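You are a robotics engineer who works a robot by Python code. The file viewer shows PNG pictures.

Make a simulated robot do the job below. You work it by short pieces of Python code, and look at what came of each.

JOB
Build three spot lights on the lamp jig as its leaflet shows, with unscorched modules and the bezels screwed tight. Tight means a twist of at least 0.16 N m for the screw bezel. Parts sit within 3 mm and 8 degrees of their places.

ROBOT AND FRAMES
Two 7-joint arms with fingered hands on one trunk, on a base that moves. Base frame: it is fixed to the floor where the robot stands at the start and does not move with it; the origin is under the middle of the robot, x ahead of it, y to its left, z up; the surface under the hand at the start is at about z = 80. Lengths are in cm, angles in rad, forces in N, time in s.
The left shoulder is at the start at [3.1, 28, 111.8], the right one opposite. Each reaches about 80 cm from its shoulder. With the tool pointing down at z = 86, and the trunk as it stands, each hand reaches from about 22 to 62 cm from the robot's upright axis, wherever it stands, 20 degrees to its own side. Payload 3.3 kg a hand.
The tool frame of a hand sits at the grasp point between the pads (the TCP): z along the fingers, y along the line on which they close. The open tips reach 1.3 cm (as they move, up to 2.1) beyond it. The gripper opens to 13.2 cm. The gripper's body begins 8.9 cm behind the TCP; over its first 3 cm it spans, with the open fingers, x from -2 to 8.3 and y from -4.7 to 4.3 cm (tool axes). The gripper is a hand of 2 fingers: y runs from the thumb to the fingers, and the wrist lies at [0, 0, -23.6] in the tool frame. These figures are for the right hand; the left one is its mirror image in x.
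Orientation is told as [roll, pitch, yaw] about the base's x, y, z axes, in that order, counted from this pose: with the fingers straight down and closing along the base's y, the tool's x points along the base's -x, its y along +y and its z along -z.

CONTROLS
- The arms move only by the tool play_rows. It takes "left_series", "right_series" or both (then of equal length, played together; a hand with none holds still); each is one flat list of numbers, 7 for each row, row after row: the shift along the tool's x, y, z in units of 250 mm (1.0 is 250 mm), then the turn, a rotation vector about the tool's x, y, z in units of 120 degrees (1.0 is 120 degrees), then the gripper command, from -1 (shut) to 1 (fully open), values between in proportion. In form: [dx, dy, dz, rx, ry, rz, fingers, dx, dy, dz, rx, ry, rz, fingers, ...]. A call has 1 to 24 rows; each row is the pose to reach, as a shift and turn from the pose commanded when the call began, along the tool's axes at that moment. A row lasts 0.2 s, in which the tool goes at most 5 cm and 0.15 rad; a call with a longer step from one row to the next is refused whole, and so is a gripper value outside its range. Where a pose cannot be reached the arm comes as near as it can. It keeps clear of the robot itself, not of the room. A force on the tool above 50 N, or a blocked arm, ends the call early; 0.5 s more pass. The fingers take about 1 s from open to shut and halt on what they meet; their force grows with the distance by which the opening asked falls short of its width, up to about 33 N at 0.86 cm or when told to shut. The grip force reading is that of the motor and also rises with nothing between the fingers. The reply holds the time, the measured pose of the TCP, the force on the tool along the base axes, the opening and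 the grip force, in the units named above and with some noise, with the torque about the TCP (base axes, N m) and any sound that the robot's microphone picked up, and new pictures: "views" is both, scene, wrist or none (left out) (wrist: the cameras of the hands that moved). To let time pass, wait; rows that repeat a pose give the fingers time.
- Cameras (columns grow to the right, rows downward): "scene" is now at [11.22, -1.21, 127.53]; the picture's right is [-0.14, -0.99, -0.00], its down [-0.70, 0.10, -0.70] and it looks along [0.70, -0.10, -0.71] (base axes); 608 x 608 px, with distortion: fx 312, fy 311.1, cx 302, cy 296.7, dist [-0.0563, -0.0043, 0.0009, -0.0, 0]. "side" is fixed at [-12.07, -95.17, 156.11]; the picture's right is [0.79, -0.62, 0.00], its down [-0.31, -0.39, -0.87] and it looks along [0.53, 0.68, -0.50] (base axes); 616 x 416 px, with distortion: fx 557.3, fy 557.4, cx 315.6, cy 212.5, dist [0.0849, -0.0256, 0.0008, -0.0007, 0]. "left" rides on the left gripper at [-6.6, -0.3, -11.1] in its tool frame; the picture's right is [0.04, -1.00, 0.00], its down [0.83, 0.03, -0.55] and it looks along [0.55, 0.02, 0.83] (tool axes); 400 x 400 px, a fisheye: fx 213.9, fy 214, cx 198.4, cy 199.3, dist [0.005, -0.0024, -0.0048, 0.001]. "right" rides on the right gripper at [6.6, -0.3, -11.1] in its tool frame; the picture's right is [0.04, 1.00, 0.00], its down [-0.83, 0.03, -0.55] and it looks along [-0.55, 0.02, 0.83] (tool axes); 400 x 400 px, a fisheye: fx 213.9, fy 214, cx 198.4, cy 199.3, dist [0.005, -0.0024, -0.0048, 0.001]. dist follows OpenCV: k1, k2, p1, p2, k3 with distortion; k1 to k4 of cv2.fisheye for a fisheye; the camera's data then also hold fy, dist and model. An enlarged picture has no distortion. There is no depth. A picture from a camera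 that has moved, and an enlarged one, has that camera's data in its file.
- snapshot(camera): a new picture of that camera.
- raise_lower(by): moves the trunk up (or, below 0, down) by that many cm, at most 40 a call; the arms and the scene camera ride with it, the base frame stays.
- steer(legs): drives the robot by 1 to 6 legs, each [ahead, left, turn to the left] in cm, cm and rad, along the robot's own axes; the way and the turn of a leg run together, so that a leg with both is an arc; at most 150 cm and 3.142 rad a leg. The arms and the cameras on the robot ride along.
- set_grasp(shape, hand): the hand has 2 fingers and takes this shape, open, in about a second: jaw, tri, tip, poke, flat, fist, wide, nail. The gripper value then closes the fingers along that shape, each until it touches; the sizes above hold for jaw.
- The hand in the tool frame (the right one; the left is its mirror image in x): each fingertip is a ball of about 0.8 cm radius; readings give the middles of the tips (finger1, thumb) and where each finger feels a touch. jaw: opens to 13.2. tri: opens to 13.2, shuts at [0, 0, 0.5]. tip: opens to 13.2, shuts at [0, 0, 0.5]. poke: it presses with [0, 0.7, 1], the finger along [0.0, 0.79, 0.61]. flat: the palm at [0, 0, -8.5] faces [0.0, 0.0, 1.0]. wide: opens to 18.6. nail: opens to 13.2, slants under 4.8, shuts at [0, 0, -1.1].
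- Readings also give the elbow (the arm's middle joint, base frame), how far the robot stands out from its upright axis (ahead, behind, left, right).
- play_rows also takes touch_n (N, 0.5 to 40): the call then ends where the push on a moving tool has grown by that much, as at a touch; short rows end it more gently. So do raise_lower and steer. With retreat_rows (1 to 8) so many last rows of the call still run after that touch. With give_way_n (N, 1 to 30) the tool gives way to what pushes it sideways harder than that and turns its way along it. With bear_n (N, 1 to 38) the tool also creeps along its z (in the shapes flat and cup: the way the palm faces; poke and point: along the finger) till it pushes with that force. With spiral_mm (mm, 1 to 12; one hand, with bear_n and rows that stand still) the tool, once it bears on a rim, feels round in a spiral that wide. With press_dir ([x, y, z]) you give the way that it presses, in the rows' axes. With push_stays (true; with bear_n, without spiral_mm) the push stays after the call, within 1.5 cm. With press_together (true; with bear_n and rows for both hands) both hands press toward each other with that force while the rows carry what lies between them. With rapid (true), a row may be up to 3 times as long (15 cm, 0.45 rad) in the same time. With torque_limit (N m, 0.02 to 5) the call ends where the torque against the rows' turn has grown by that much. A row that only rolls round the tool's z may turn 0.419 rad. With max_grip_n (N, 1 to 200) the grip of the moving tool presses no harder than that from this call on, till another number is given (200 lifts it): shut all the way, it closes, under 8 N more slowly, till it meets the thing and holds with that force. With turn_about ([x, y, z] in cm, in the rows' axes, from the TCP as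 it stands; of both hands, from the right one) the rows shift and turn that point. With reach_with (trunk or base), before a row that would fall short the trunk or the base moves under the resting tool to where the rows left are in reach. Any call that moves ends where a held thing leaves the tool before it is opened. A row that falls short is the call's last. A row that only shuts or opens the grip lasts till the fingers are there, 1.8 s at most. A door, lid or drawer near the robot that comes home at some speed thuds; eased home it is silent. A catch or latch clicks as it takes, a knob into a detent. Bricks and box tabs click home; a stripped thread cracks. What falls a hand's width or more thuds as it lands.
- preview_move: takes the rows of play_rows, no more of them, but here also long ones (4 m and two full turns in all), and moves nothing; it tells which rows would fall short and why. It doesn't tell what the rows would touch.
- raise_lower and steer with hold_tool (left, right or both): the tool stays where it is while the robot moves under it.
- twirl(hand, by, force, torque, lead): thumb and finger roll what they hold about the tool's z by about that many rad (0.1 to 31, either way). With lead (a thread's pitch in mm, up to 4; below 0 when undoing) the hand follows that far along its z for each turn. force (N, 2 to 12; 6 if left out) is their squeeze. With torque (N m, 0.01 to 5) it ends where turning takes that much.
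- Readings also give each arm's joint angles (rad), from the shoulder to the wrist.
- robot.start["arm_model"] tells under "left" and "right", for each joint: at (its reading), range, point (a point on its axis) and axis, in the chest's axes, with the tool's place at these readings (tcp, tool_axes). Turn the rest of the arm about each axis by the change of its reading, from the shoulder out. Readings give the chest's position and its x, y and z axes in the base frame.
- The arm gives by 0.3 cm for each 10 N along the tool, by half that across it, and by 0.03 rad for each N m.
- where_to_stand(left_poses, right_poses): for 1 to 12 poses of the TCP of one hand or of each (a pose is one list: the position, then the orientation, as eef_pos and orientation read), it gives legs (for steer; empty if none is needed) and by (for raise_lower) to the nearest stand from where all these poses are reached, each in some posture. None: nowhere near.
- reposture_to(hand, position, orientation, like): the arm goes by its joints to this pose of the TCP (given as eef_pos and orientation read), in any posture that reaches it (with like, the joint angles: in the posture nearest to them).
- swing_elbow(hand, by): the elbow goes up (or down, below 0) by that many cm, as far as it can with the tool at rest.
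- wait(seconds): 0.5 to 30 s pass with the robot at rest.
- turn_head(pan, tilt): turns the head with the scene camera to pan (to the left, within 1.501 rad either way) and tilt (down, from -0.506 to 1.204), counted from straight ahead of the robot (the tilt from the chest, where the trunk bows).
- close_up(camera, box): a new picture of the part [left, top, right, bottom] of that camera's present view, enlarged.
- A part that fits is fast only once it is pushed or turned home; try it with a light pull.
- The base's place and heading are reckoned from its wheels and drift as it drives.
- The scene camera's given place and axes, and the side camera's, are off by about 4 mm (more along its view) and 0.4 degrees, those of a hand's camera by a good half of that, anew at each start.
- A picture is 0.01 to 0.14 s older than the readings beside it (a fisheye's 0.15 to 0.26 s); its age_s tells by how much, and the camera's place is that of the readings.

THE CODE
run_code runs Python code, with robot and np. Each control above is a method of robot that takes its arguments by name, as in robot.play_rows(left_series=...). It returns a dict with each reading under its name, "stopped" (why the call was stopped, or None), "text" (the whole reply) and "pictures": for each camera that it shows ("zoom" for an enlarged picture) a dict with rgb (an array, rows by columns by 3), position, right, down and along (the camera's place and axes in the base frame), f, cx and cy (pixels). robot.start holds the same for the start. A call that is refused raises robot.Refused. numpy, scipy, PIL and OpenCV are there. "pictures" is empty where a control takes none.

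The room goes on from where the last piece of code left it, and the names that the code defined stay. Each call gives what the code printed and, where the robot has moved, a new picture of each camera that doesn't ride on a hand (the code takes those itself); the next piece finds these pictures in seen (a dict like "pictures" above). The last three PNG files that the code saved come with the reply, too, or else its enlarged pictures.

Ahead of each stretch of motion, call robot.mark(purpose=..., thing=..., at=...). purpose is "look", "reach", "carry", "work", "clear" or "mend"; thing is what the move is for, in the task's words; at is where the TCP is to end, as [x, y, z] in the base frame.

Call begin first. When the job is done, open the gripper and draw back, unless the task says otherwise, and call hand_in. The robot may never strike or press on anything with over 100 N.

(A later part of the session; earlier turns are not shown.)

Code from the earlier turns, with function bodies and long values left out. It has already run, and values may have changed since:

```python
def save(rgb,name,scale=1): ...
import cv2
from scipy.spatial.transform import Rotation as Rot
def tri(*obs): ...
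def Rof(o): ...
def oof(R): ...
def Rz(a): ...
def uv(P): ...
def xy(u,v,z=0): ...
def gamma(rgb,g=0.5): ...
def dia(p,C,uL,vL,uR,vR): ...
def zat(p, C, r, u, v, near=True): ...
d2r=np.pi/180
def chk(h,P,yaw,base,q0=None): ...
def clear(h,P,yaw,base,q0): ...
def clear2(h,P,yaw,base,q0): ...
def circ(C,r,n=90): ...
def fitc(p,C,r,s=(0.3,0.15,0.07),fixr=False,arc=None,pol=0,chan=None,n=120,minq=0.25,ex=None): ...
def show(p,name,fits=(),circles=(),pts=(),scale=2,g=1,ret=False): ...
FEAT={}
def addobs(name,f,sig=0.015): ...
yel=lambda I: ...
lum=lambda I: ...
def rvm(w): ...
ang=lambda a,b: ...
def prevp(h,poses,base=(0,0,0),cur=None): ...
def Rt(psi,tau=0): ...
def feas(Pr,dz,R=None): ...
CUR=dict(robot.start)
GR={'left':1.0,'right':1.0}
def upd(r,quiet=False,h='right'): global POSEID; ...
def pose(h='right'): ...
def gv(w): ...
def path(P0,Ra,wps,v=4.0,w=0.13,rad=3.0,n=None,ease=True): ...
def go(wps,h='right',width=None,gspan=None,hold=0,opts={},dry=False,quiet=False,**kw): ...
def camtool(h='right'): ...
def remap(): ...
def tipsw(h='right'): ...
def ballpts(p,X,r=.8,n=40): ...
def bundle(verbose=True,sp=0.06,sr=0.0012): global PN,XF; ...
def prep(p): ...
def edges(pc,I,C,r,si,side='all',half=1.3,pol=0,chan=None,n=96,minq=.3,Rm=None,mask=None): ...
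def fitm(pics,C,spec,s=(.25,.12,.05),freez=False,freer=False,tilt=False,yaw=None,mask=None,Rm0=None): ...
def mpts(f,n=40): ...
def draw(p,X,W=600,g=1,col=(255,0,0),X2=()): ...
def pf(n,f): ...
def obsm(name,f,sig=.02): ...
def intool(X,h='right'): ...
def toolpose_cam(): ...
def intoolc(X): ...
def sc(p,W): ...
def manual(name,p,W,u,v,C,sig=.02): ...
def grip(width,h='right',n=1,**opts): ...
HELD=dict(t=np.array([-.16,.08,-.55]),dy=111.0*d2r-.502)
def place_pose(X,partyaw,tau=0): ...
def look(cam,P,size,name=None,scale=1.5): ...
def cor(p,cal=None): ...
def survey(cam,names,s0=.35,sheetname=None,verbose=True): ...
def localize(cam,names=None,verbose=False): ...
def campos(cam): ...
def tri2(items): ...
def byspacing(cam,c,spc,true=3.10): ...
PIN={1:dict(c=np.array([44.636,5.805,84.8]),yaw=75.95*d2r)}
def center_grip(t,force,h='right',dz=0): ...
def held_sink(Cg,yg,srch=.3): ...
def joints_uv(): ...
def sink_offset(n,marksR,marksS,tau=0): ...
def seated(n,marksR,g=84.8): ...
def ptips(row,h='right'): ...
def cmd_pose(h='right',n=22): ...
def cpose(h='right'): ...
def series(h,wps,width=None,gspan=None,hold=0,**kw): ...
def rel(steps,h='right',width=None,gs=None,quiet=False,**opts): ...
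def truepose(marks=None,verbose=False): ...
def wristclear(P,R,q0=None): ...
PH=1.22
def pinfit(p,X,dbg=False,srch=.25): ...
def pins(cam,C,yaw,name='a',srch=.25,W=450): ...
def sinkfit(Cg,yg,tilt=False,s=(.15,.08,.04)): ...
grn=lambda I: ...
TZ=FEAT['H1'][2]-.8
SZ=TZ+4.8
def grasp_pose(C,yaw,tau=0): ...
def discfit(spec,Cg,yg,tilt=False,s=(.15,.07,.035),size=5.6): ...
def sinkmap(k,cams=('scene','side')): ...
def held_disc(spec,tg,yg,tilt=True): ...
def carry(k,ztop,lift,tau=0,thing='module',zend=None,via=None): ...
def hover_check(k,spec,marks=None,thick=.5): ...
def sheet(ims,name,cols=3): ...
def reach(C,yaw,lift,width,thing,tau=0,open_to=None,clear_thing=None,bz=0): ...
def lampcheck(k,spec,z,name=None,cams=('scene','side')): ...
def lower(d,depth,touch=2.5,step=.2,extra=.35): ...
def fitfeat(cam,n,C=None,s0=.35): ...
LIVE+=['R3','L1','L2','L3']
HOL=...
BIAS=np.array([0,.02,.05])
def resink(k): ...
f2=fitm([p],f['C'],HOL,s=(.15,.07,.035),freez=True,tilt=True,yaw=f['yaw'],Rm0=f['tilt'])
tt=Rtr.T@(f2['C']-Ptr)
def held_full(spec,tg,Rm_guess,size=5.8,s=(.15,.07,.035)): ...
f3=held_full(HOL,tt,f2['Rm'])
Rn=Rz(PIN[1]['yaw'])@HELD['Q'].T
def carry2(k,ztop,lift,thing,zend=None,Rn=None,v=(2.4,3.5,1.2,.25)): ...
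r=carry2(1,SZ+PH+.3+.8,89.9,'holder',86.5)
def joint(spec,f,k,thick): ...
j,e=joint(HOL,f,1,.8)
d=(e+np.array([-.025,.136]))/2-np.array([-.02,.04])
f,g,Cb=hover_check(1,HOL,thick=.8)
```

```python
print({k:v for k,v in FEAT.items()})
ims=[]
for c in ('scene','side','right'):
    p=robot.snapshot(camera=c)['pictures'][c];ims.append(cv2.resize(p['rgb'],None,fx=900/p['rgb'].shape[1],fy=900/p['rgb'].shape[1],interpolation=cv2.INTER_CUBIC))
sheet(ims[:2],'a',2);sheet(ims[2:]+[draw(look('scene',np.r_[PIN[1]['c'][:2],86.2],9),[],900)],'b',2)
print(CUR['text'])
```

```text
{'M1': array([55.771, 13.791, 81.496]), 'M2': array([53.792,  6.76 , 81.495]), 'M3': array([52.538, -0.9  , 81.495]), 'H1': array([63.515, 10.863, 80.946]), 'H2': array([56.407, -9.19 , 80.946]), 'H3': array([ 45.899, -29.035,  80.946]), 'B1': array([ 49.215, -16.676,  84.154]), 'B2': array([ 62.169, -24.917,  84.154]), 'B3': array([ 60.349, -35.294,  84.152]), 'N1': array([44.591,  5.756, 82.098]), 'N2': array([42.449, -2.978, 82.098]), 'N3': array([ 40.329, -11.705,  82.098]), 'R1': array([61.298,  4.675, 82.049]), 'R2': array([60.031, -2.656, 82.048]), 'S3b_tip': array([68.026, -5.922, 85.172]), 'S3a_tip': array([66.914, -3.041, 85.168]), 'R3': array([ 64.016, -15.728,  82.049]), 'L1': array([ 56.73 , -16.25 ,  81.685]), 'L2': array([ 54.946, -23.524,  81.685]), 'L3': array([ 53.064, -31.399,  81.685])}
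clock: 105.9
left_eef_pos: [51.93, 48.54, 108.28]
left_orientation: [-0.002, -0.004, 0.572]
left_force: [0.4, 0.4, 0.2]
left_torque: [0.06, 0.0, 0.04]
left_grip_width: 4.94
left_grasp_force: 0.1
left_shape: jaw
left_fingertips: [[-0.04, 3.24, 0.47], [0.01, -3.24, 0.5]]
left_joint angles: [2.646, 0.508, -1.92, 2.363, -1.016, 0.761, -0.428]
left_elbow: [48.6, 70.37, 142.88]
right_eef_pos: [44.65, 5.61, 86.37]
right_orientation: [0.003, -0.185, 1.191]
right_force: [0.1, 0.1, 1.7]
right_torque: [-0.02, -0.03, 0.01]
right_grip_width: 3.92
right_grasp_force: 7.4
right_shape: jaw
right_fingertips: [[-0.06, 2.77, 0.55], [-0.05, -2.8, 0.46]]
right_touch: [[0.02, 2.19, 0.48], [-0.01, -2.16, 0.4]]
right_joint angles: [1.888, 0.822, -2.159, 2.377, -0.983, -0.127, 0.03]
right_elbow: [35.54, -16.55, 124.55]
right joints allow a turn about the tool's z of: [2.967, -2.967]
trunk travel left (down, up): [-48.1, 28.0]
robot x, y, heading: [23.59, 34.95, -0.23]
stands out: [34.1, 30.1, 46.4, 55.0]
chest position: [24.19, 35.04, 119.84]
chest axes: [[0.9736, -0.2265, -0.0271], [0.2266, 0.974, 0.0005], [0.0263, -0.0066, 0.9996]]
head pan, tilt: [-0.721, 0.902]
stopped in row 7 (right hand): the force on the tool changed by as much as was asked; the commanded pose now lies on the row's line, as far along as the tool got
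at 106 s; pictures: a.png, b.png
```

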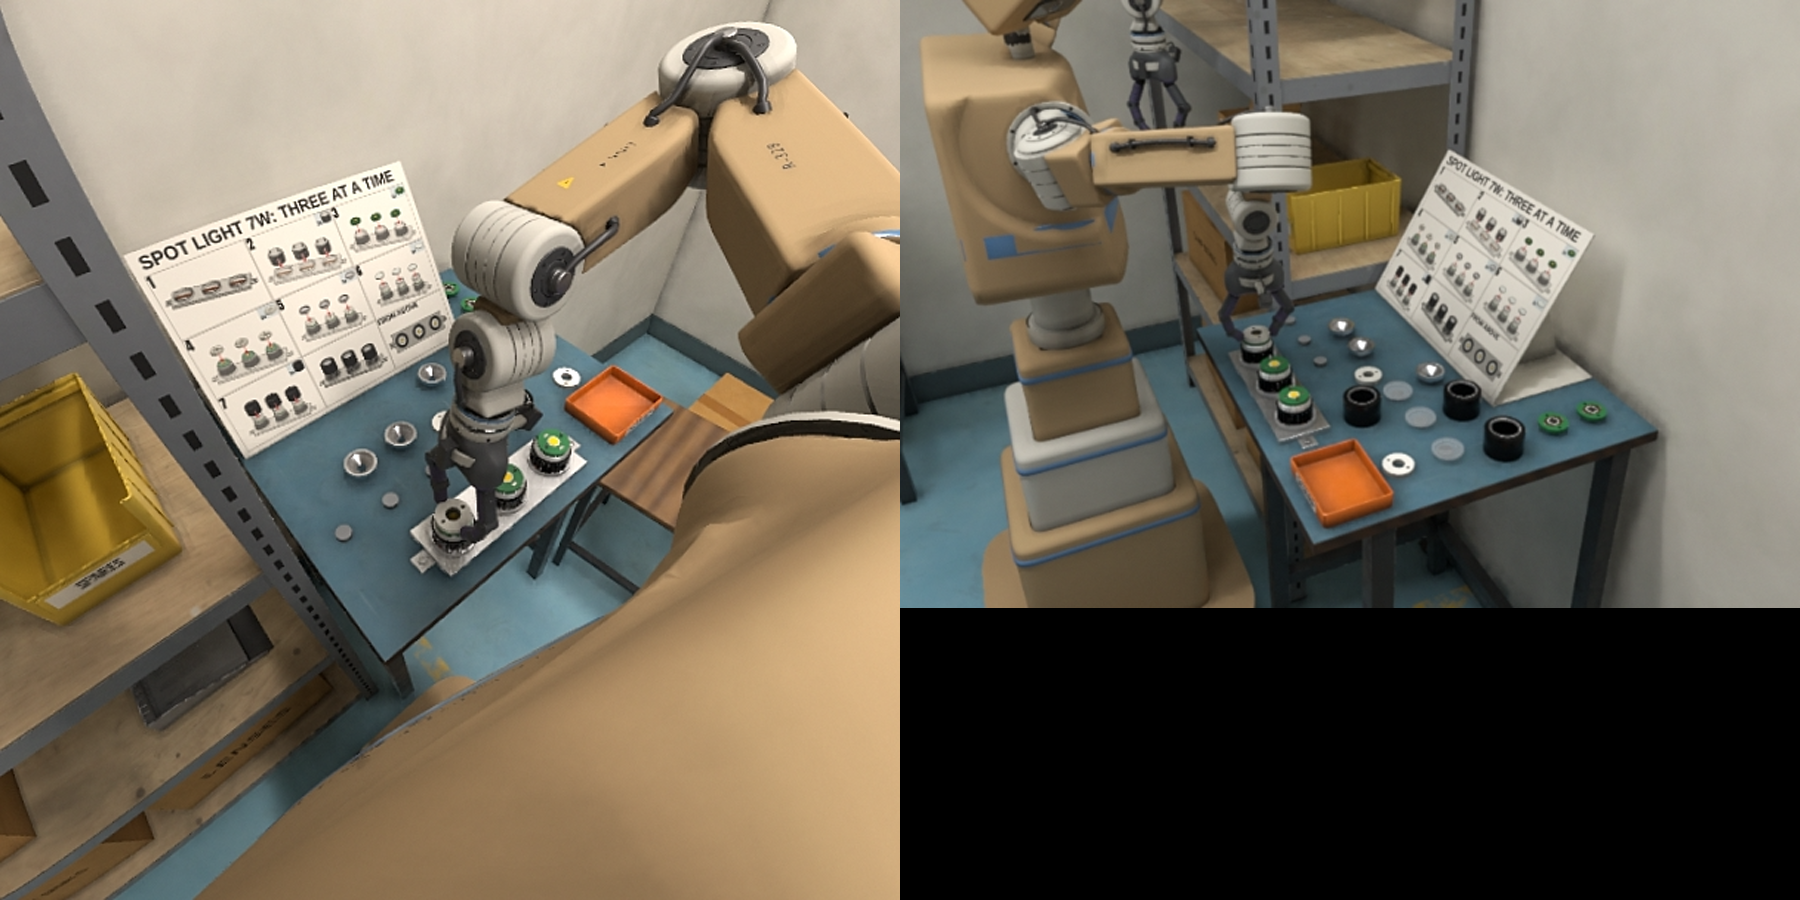

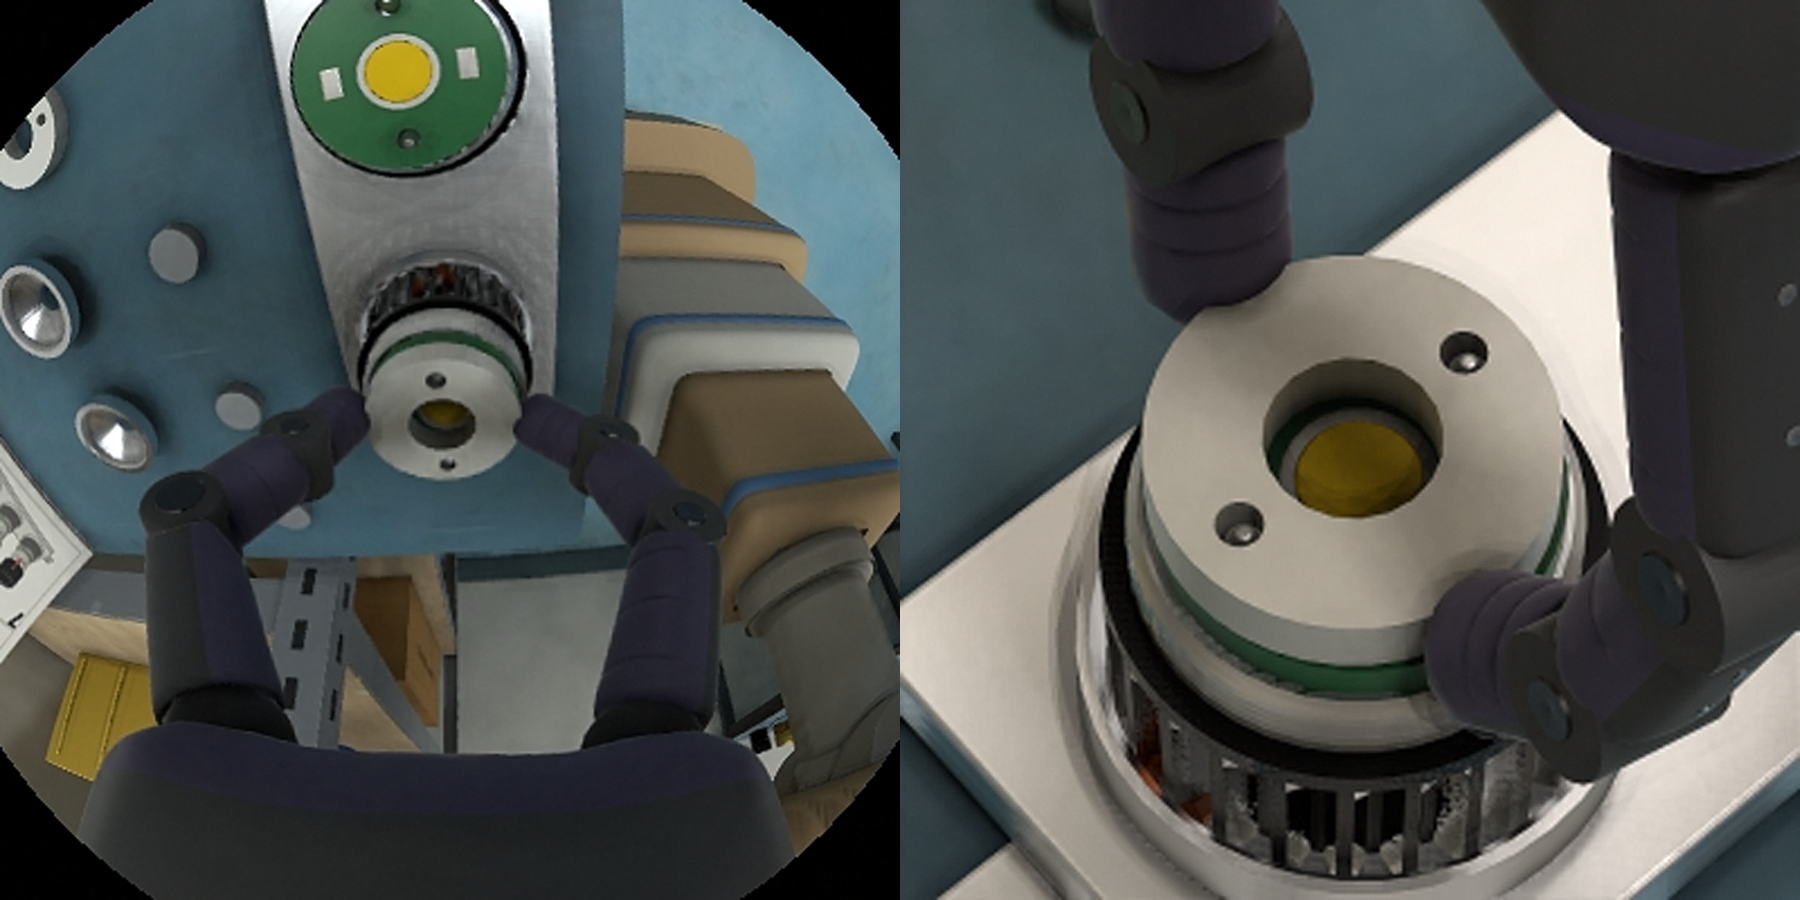

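```python
P,R=cpose()
H2=np.array([56.404,-9.188,80.946])
Rg=Rof([0,0,66*d2r])
print(prevp('right',[(np.r_[P[:2],90.5],R),(np.r_[H2[:2],88],Rg),(np.r_[H2[:2],80.5],Rg)],cur=CUR))
robot.mark(purpose='clear',thing='holder',at=[float(P[0]),float(P[1]),90.3])
grip(5.4)
go([(np.r_[P[:2],90.3],R)],v=2.0)
r=robot.set_grasp(shape='nail',hand='right');upd(r);GR['right']=1
```

```text
every row is in reach
t=106.8 stop: None P [44.65  5.61 86.32] o [ 0.003 -0.185  1.191] F [0.7, 0.2, -0.2] T [0.01, 0.0, 0.03] w 5.41 gf 0.1 tips [[-0.03, 3.47, 0.47], [-0.11, -3.63, 0.4]]
   q [1.887, 0.82, -2.159, 2.377, -0.981, -0.131, 0.03] elbow uv [ 38.325  -7.724 124.51 ]
   | left_mean force: [0.12, 0.07, 0.03]
   | right_mean force: [-0.21, -0.05, 0.81]
   | right joints allow a turn about the tool's z of: [2.967, -2.967]
   cmd [44.634  5.649 86.319] [ 0.001 -0.189  1.186] minus planned [-0.    -0.009  0.188] [ 0.    -0.001  0.001] | read-cmd [ 0.016 -0.039  0.001] fit 0.056
t=108.0 stop: None P [44.43  5.66 90.27] o [ 0.002 -0.185  1.182] F [0.1, -0.5, 0.5] T [0.01, -0.01, 0.04] w 5.42 gf 0.1 tips [[-0.03, 3.47, 0.47], [-0.11, -3.63, 0.4]]
   q [2.012, 0.846, -2.1, 2.44, -1.044, -0.002, 0.117] elbow uv [ 37.424  -7.908 127.2  ]
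   | right joints allow a turn about the tool's z of: [2.793, -2.967]
t=108.9 stop: None P [44.43  5.67 90.25] o [ 0.002 -0.185  1.182] F [-0.7, -0.5, 0.4] T [0.01, 0.0, 0.02] w 13.07 gf 0.1 tips [[0.04, 7.28, 0.59], [0.0, -7.33, 0.52]]
   q [2.012, 0.845, -2.1, 2.44, -1.044, -0.002, 0.115] elbow uv [ 37.424  -7.908 127.2  ]
at 109 s; pictures: scene, side
```

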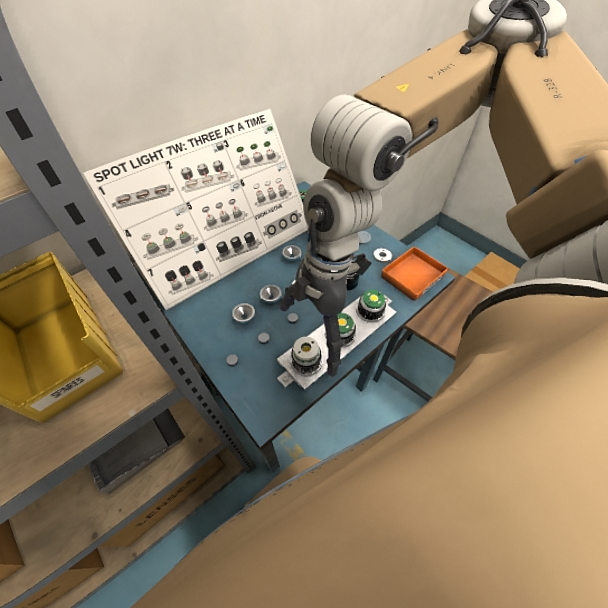

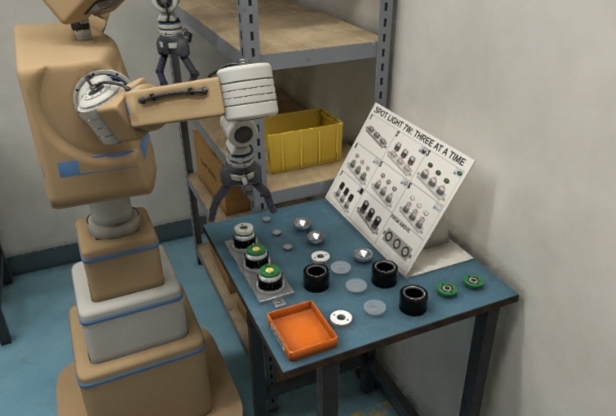

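```python
ims=lampcheck(1,HOL,86.25)
P,R=cpose()
Pg=np.r_[H2[:2],82.7]-BIAS
robot.mark(purpose='reach',thing='holder',at=[float(Pg[0]),float(Pg[1]),81.3])
go([(np.r_[Pg[:2],90.0],Rg),(Pg+[0,0,.7],Rg),(Pg,Rg)],v=[3.5,2.4,.5],rad=[4.5,0],width=5.0,gspan=(0,1))
tp=truepose(LIVE)
f=discfit(HOL,H2,168.9*d2r)
print('in tool',tp[1].T@(f['C']-tp[0]))
tw=np.array(CUR['right_fingertips'])@tp[1].T+tp[0];print(tw)
ims+=[draw(look('right',H2+[0,0,.5],13),mpts(f),600),draw(look('side',H2+[0,0,1.5],13),mpts(f),600,X2=tw),draw(look('scene',H2+[0,0,1.5],13),mpts(f),600,X2=tw)]
sheet(ims,'a',3)
```

```text
lamp1 [44.707  5.76  86.229] yaw 76.3 tilt [ 0.046 -0.061] r [2.199 2.199 0.249 0.249 0.934] rms 0.008 frac 0.97
    off [ 0.069 -0.022 -0.021]
   cmd [44.632  5.638 90.317] [ 0.002 -0.188  1.186] minus planned [ 0.01  -0.001  0.017] [-0.001 -0.     0.001] | read-cmd [-0.202  0.032 -0.067] fit 0.055
t=111.6 stop: None P [56.33 -9.26 82.52] o [-0.001  0.002  1.152] F [0.4, 0.9, 0.5] T [0.03, 0.02, -0.03] w 5.06 gf 0.0 tips [[0.02, 3.2, -1.01], [0.06, -3.25, -0.82]]
   q [1.778, 0.693, -2.213, 1.532, -1.051, 0.157, -0.545] elbow uv [ 40.837  -5.367 122.36 ]
   | right joints allow a turn about the tool's z of: [3.665, -2.618]
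right marks ['H2', 'B1', 'R1', 'R2', 'R3', 'L1'] shift [-0.032  0.081 -0.019] sd [0.013 0.013 0.012] res 0.012
   cmd [56.367 -9.196 82.614] [ 0.001 -0.001  1.151] minus planned [-0.037  0.012 -0.036] [ 0.002 -0.    -0.001] | read-cmd [-0.037 -0.064 -0.094] fit 0.067
   true [56.403 -9.195 82.573] true-cmd [ 0.036  0.001 -0.04 ] rot [-0.002 -0.001 -0.001]
disc [56.398 -9.19  80.958] yaw 168.9 tilt [0. 0.] r [2.199 2.199 0.249 0.249 0.934] rms 0.007 frac 1.00
in tool [-0.002  0.008  1.615]
[[ 53.472  -7.909  83.581]
 [ 59.345 -10.575  83.396]]
at 112 s; pictures: scene, side, a.png
```

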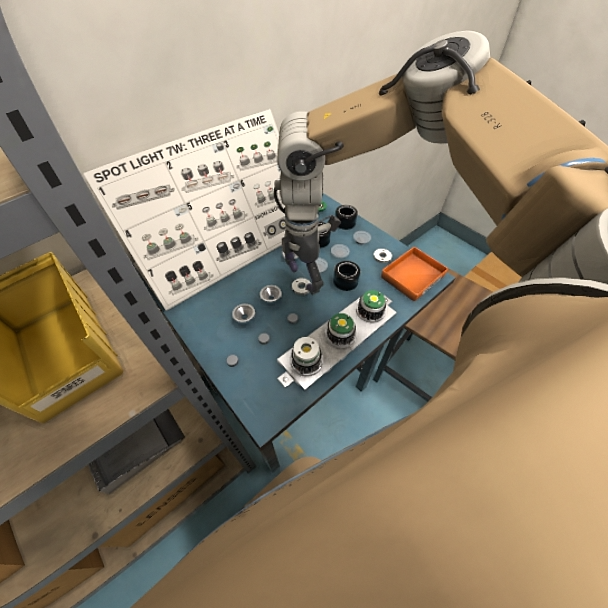

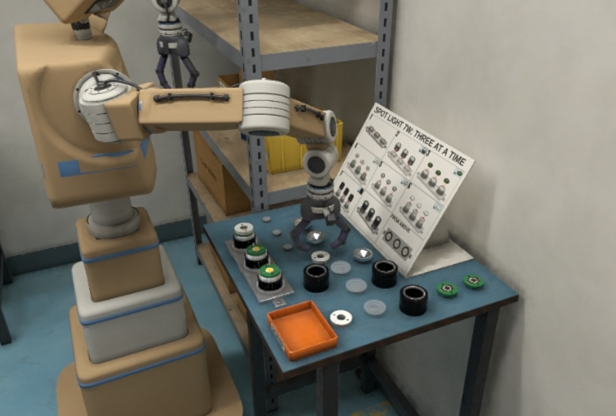

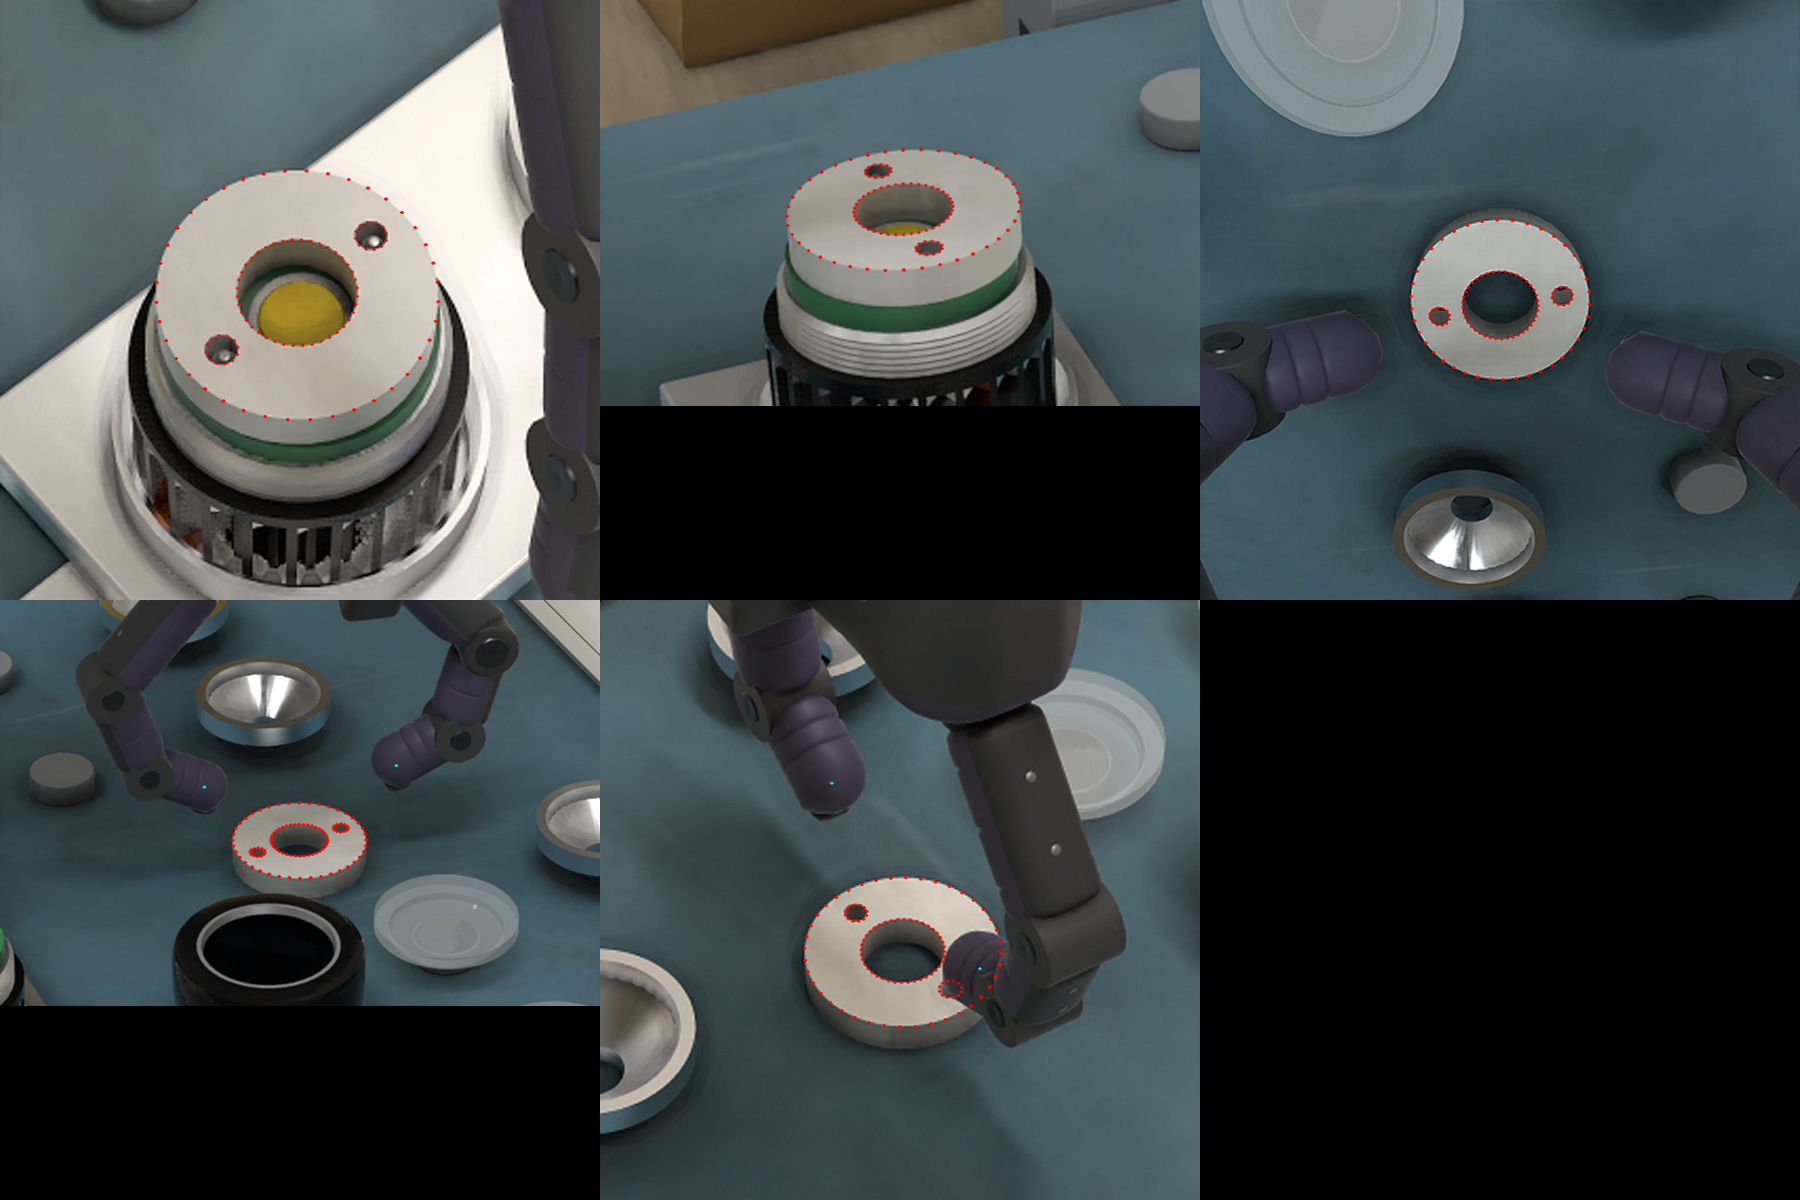

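```python
Ptr,Rtr=tp
ims=[]
for t in tw:
    ring=np.array([t+0.8*(np.cos(a)*Rtr[:,1]+np.sin(a)*Rtr[:,2]) for a in np.linspace(0,2*np.pi,36,endpoint=False)])
    grid=np.array([t+a*Rtr[:,1]+b*Rtr[:,2] for a in np.arange(-1,1.01,.5) for b in (1.0,)])
    for c in('side','right','scene'):
        ims.append(draw(look(c,t,4.5),ring,600,.6,X2=np.r_[[t],grid]))
sheet(ims,'a',3)
```

```text
at 112 s; pictures: a.png
```

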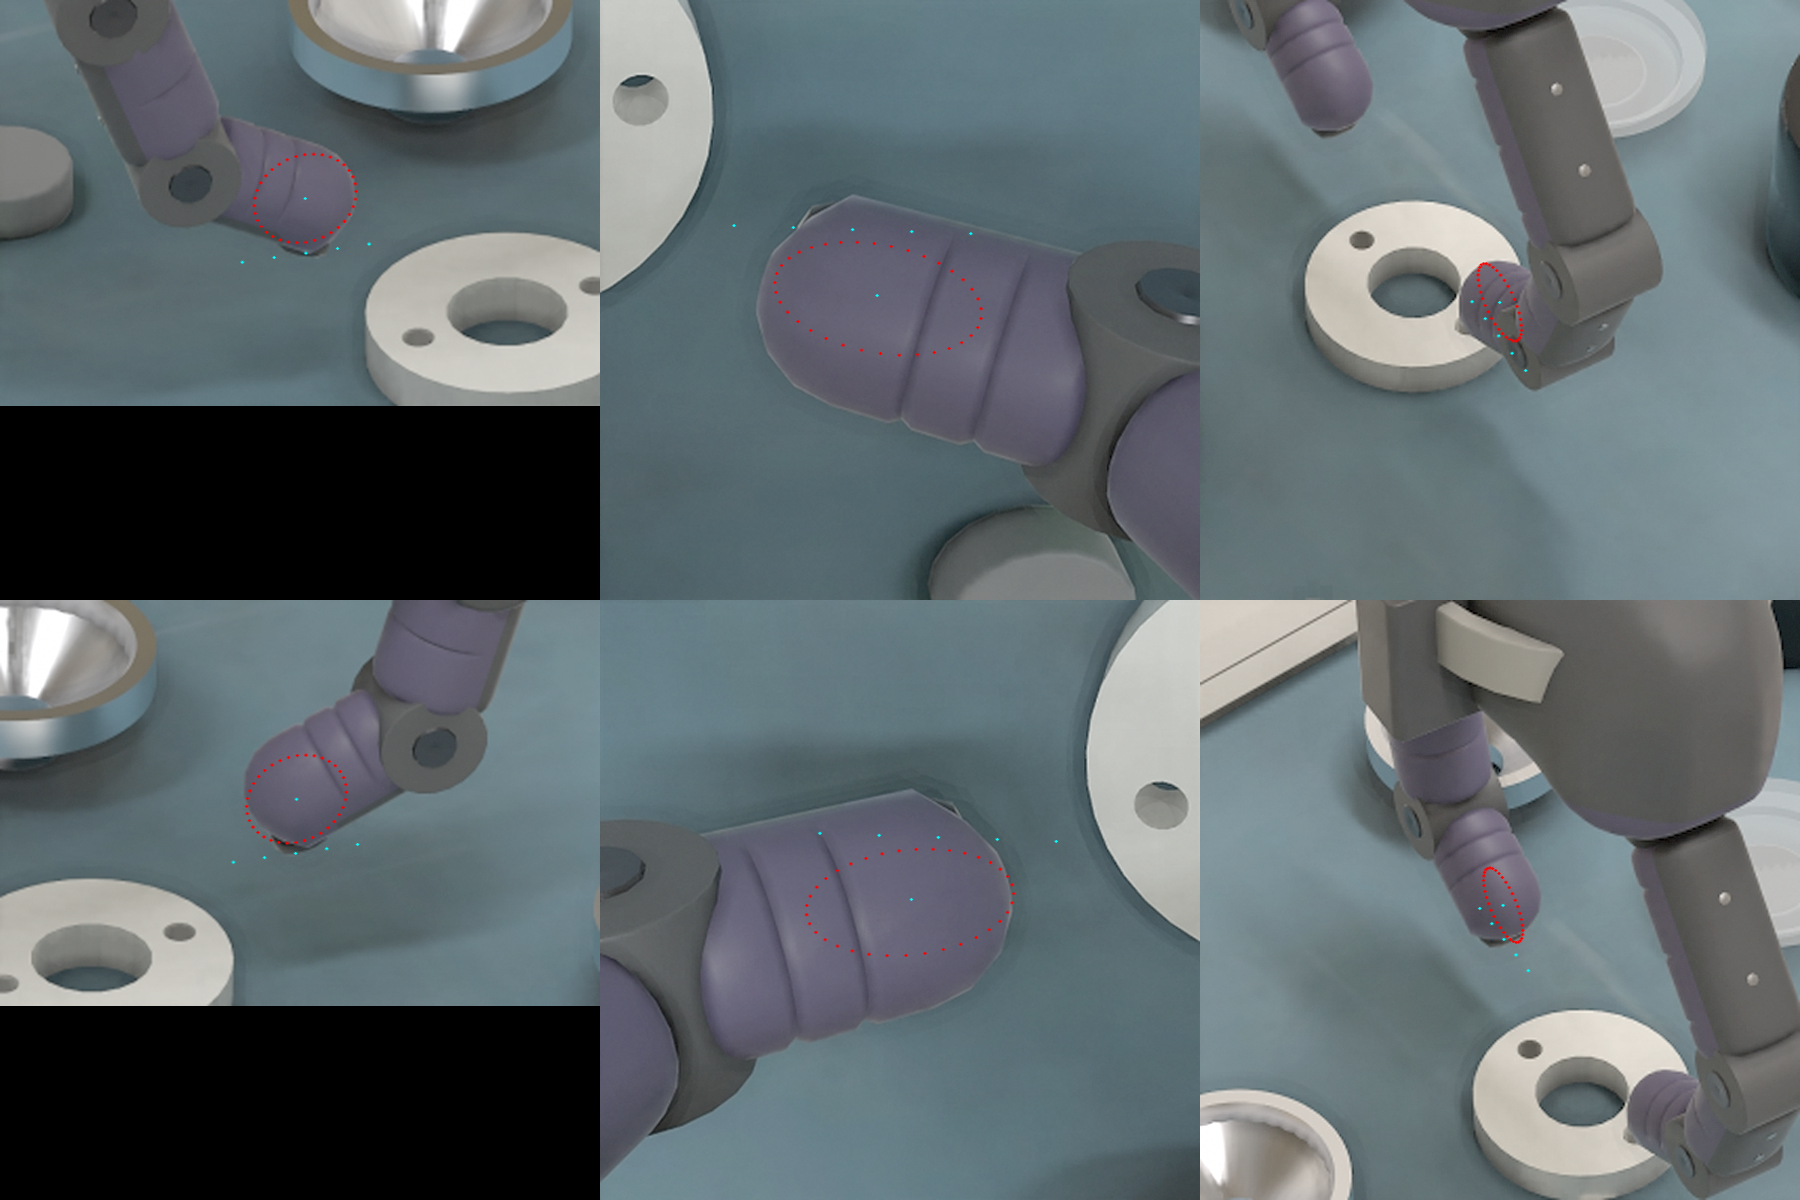

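```python
rel([[0,0,-.6],[0,0,-1.4],[0,0,-2.0],[0,0,-2.2]])
r=robot.play_rows(right_series=[0,0,0,0,0,0,GR['right']]*3,bear_n=3);upd(r)
tp=truepose(LIVE);Ptr,Rtr=tp
tw=np.array(CUR['right_fingertips'])@Rtr.T+Ptr;print(tw-[0,0,TZ])
def tipview(name='a',size=4.5):
    ims=[]
    for t in tw:
        ring=np.array([t+0.8*(np.cos(a)*Rtr[:,1]+np.sin(a)*Rtr[:,2]) for a in np.linspace(0,2*np.pi,36,endpoint=False)])
        for c in('side','right','scene'):
            ims.append(draw(look(c,t,size),ring,600,.6,X2=[t]))
    sheet(ims,name,3)
tipview()
```

```text
t=112.7 stop: None P [56.36 -9.24 80.32] o [-0.001  0.002  1.152] F [-0.8, 0.3, 0.0] T [0.0, -0.01, 0.01] w 5.02 gf 0.0 tips [[0.02, 3.28, -0.92], [-0.04, -3.41, -0.94]]
   q [1.705, 0.689, -2.182, 1.489, -1.037, 0.124, -0.572] elbow uv [ 41.501  -4.572 121.06 ]
   | right joints allow a turn about the tool's z of: [3.665, -2.443]
t=113.8 stop: None P [56.36 -9.36 79.98] o [-0.001  0.002  1.152] F [-0.8, 0.7, -0.7] T [0.01, 0.0, 0.03] w 5.02 gf 0.1 tips [[0.02, 3.28, -0.92], [-0.04, -3.41, -0.94]]
   q [1.696, 0.686, -2.183, 1.482, -1.03, 0.12, -0.574] elbow uv [ 41.377  -4.612 120.64 ]
   | left_mean force: [-0.06, -0.31, -0.28]
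   | right_mean force: [-0.1, -0.25, 0.03]
   | right joints allow a turn about the tool's z of: [3.84, -2.443]
right marks ['H2', 'R2', 'R3'] shift [-0.047 -0.081 -0.064] sd [0.014 0.013 0.021] res 0.004
   cmd [56.391 -9.222 80.113] [0.002 0.    1.15 ] minus planned [ 0.024 -0.027 -0.301] [-0.001  0.002 -0.001] | read-cmd [-0.031 -0.138 -0.133] fit 0.056
   true [56.482 -9.222 80.015] true-cmd [ 0.091  0.001 -0.098] rot [ 0.001 -0.003  0.002]
[[ 53.476  -7.907   0.788]
 [ 59.613 -10.573   0.811]]
at 114 s; pictures: scene, side, a.png
```

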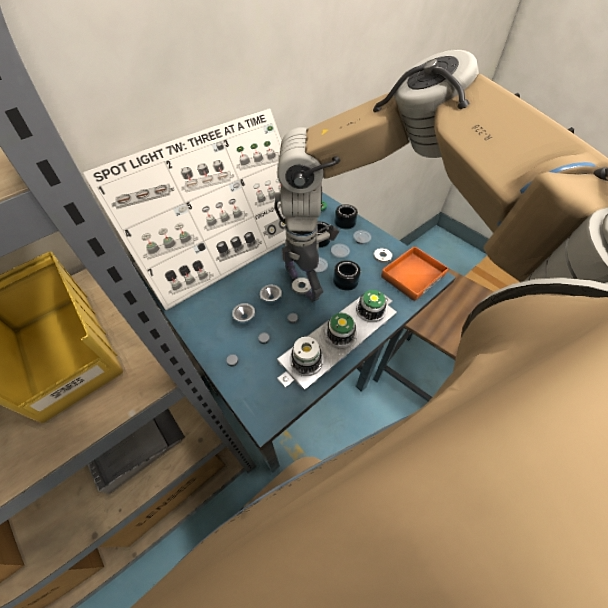

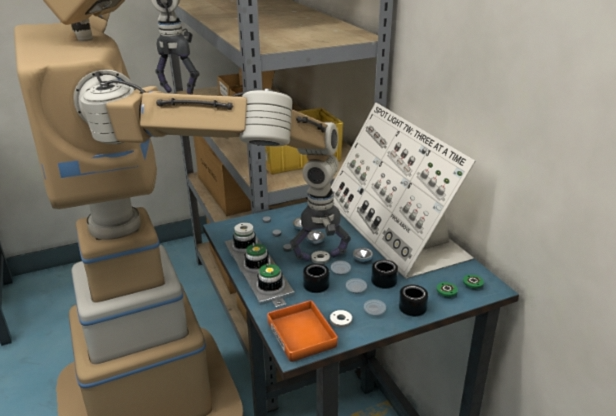

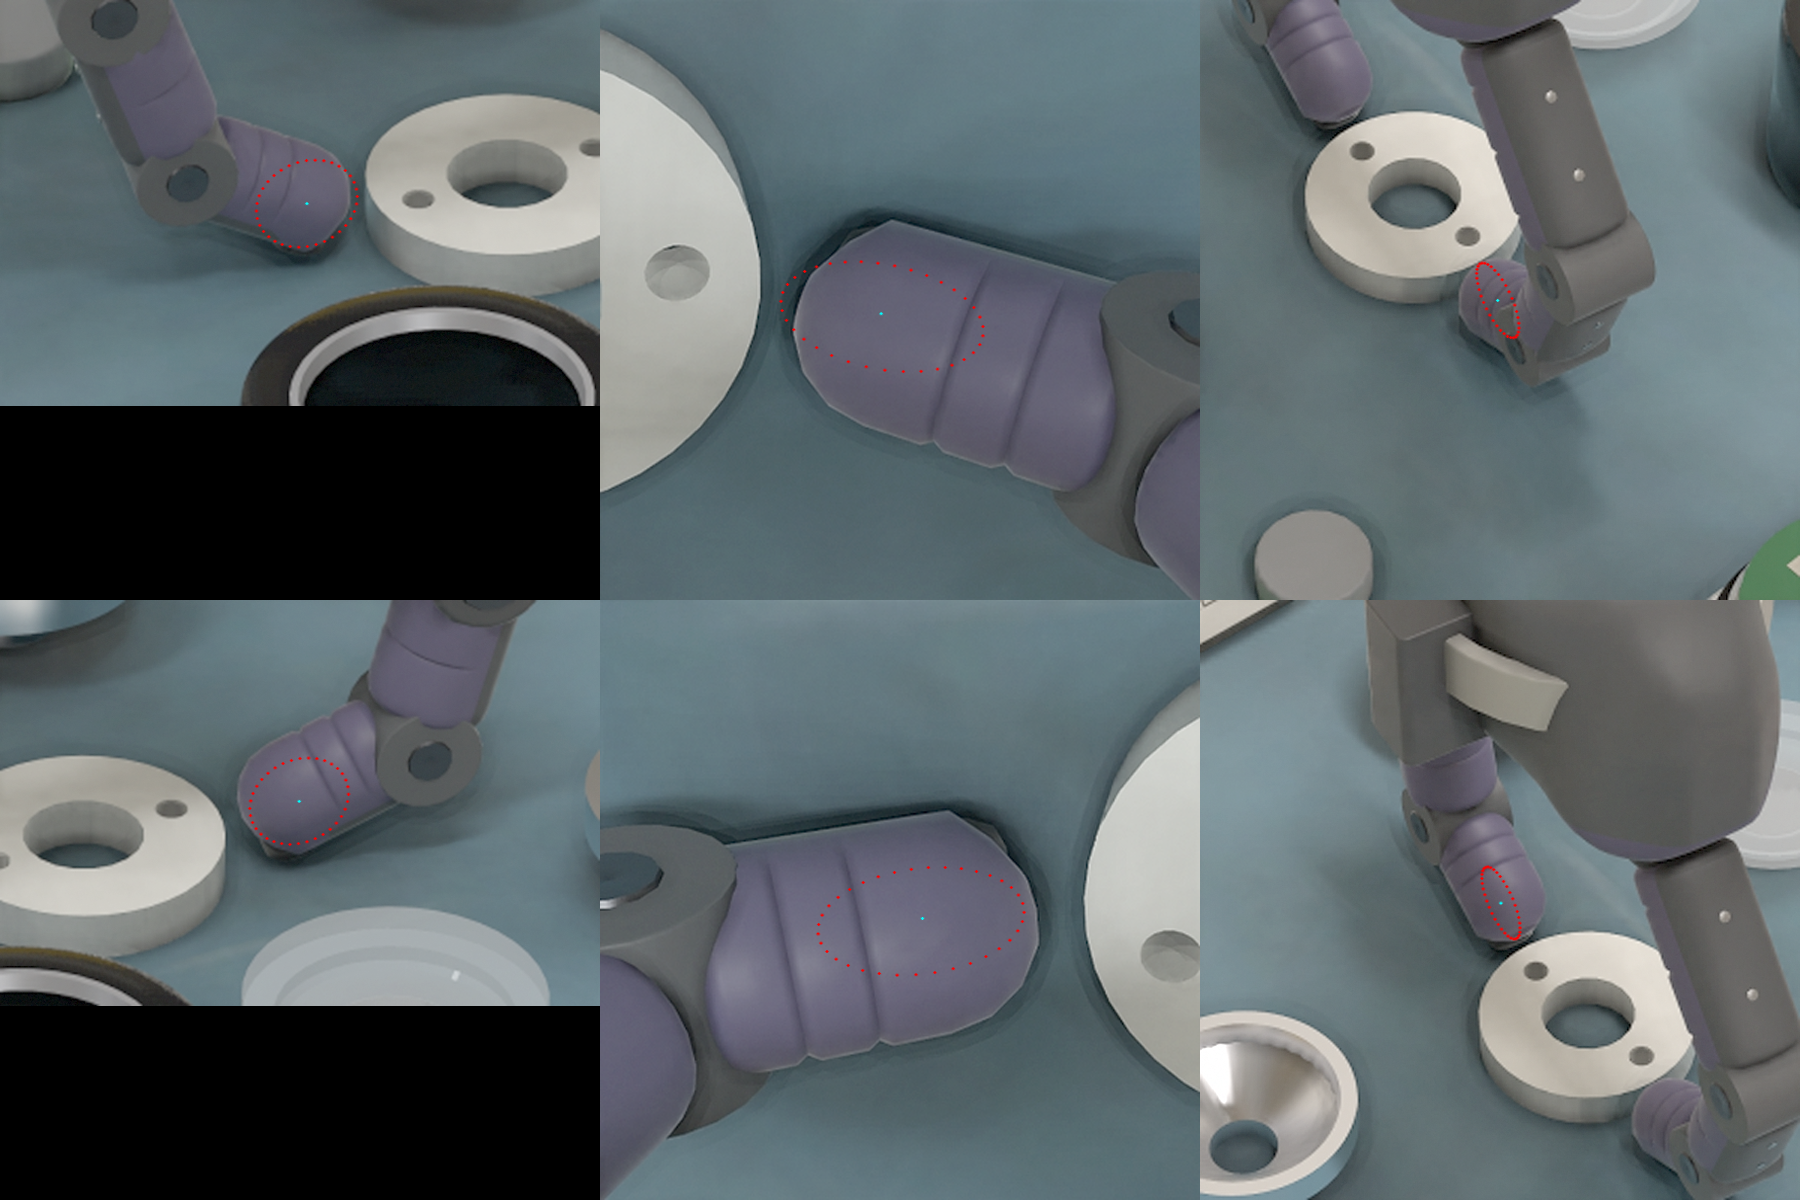

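```python
r=robot.play_rows(right_series=[0,0,0,0,0,0,GR['right']]*5,bear_n=3);upd(r)
tp=truepose(LIVE);Ptr,Rtr=tp
tw=np.array(CUR['right_fingertips'])@Rtr.T+Ptr;print(tw-[0,0,TZ])
print('holder in tool',Rtr.T@(H2-Ptr))
tipview()
```

```text
t=115.1 stop: None P [56.35 -9.17 79.79] o [-0.001  0.002  1.152] F [-0.5, -1.6, 3.7] T [-0.01, 0.0, 0.02] w 4.98 gf 0.1 tips [[0.08, 3.28, -0.97], [0.0, -3.3, -0.96]]
   q [1.691, 0.682, -2.183, 1.475, -1.026, 0.12, -0.576] elbow uv [ 41.618  -4.719 120.67 ]
   | left_mean force: [-0.08, 0.1, 0.03]
   | right_mean force: [-0.31, -0.12, 1.87]
   | right_touch: [[0.01, 2.97, -0.1], [-0.08, -2.91, -0.07]]
   | right joints allow a turn about the tool's z of: [3.84, -2.443]
right marks ['H2', 'R3'] shift [ 0.008 -0.044 -0.14 ] sd [0.017 0.014 0.026] res 0.002
   cmd [56.391 -9.221 79.777] [0.002 0.001 1.151] minus planned [ 0.024 -0.026 -0.636] [-0.001  0.002 -0.001] | read-cmd [-0.041  0.051  0.013] fit 0.059
   true [56.449 -9.196 79.864] true-cmd [0.058 0.025 0.087] rot [ 0.    -0.003  0.   ]
[[ 53.421  -7.933   0.686]
 [ 59.462 -10.542   0.68 ]]
holder in tool [ 0.01   0.044 -1.082]
at 115 s; pictures: scene, side, a.png
```

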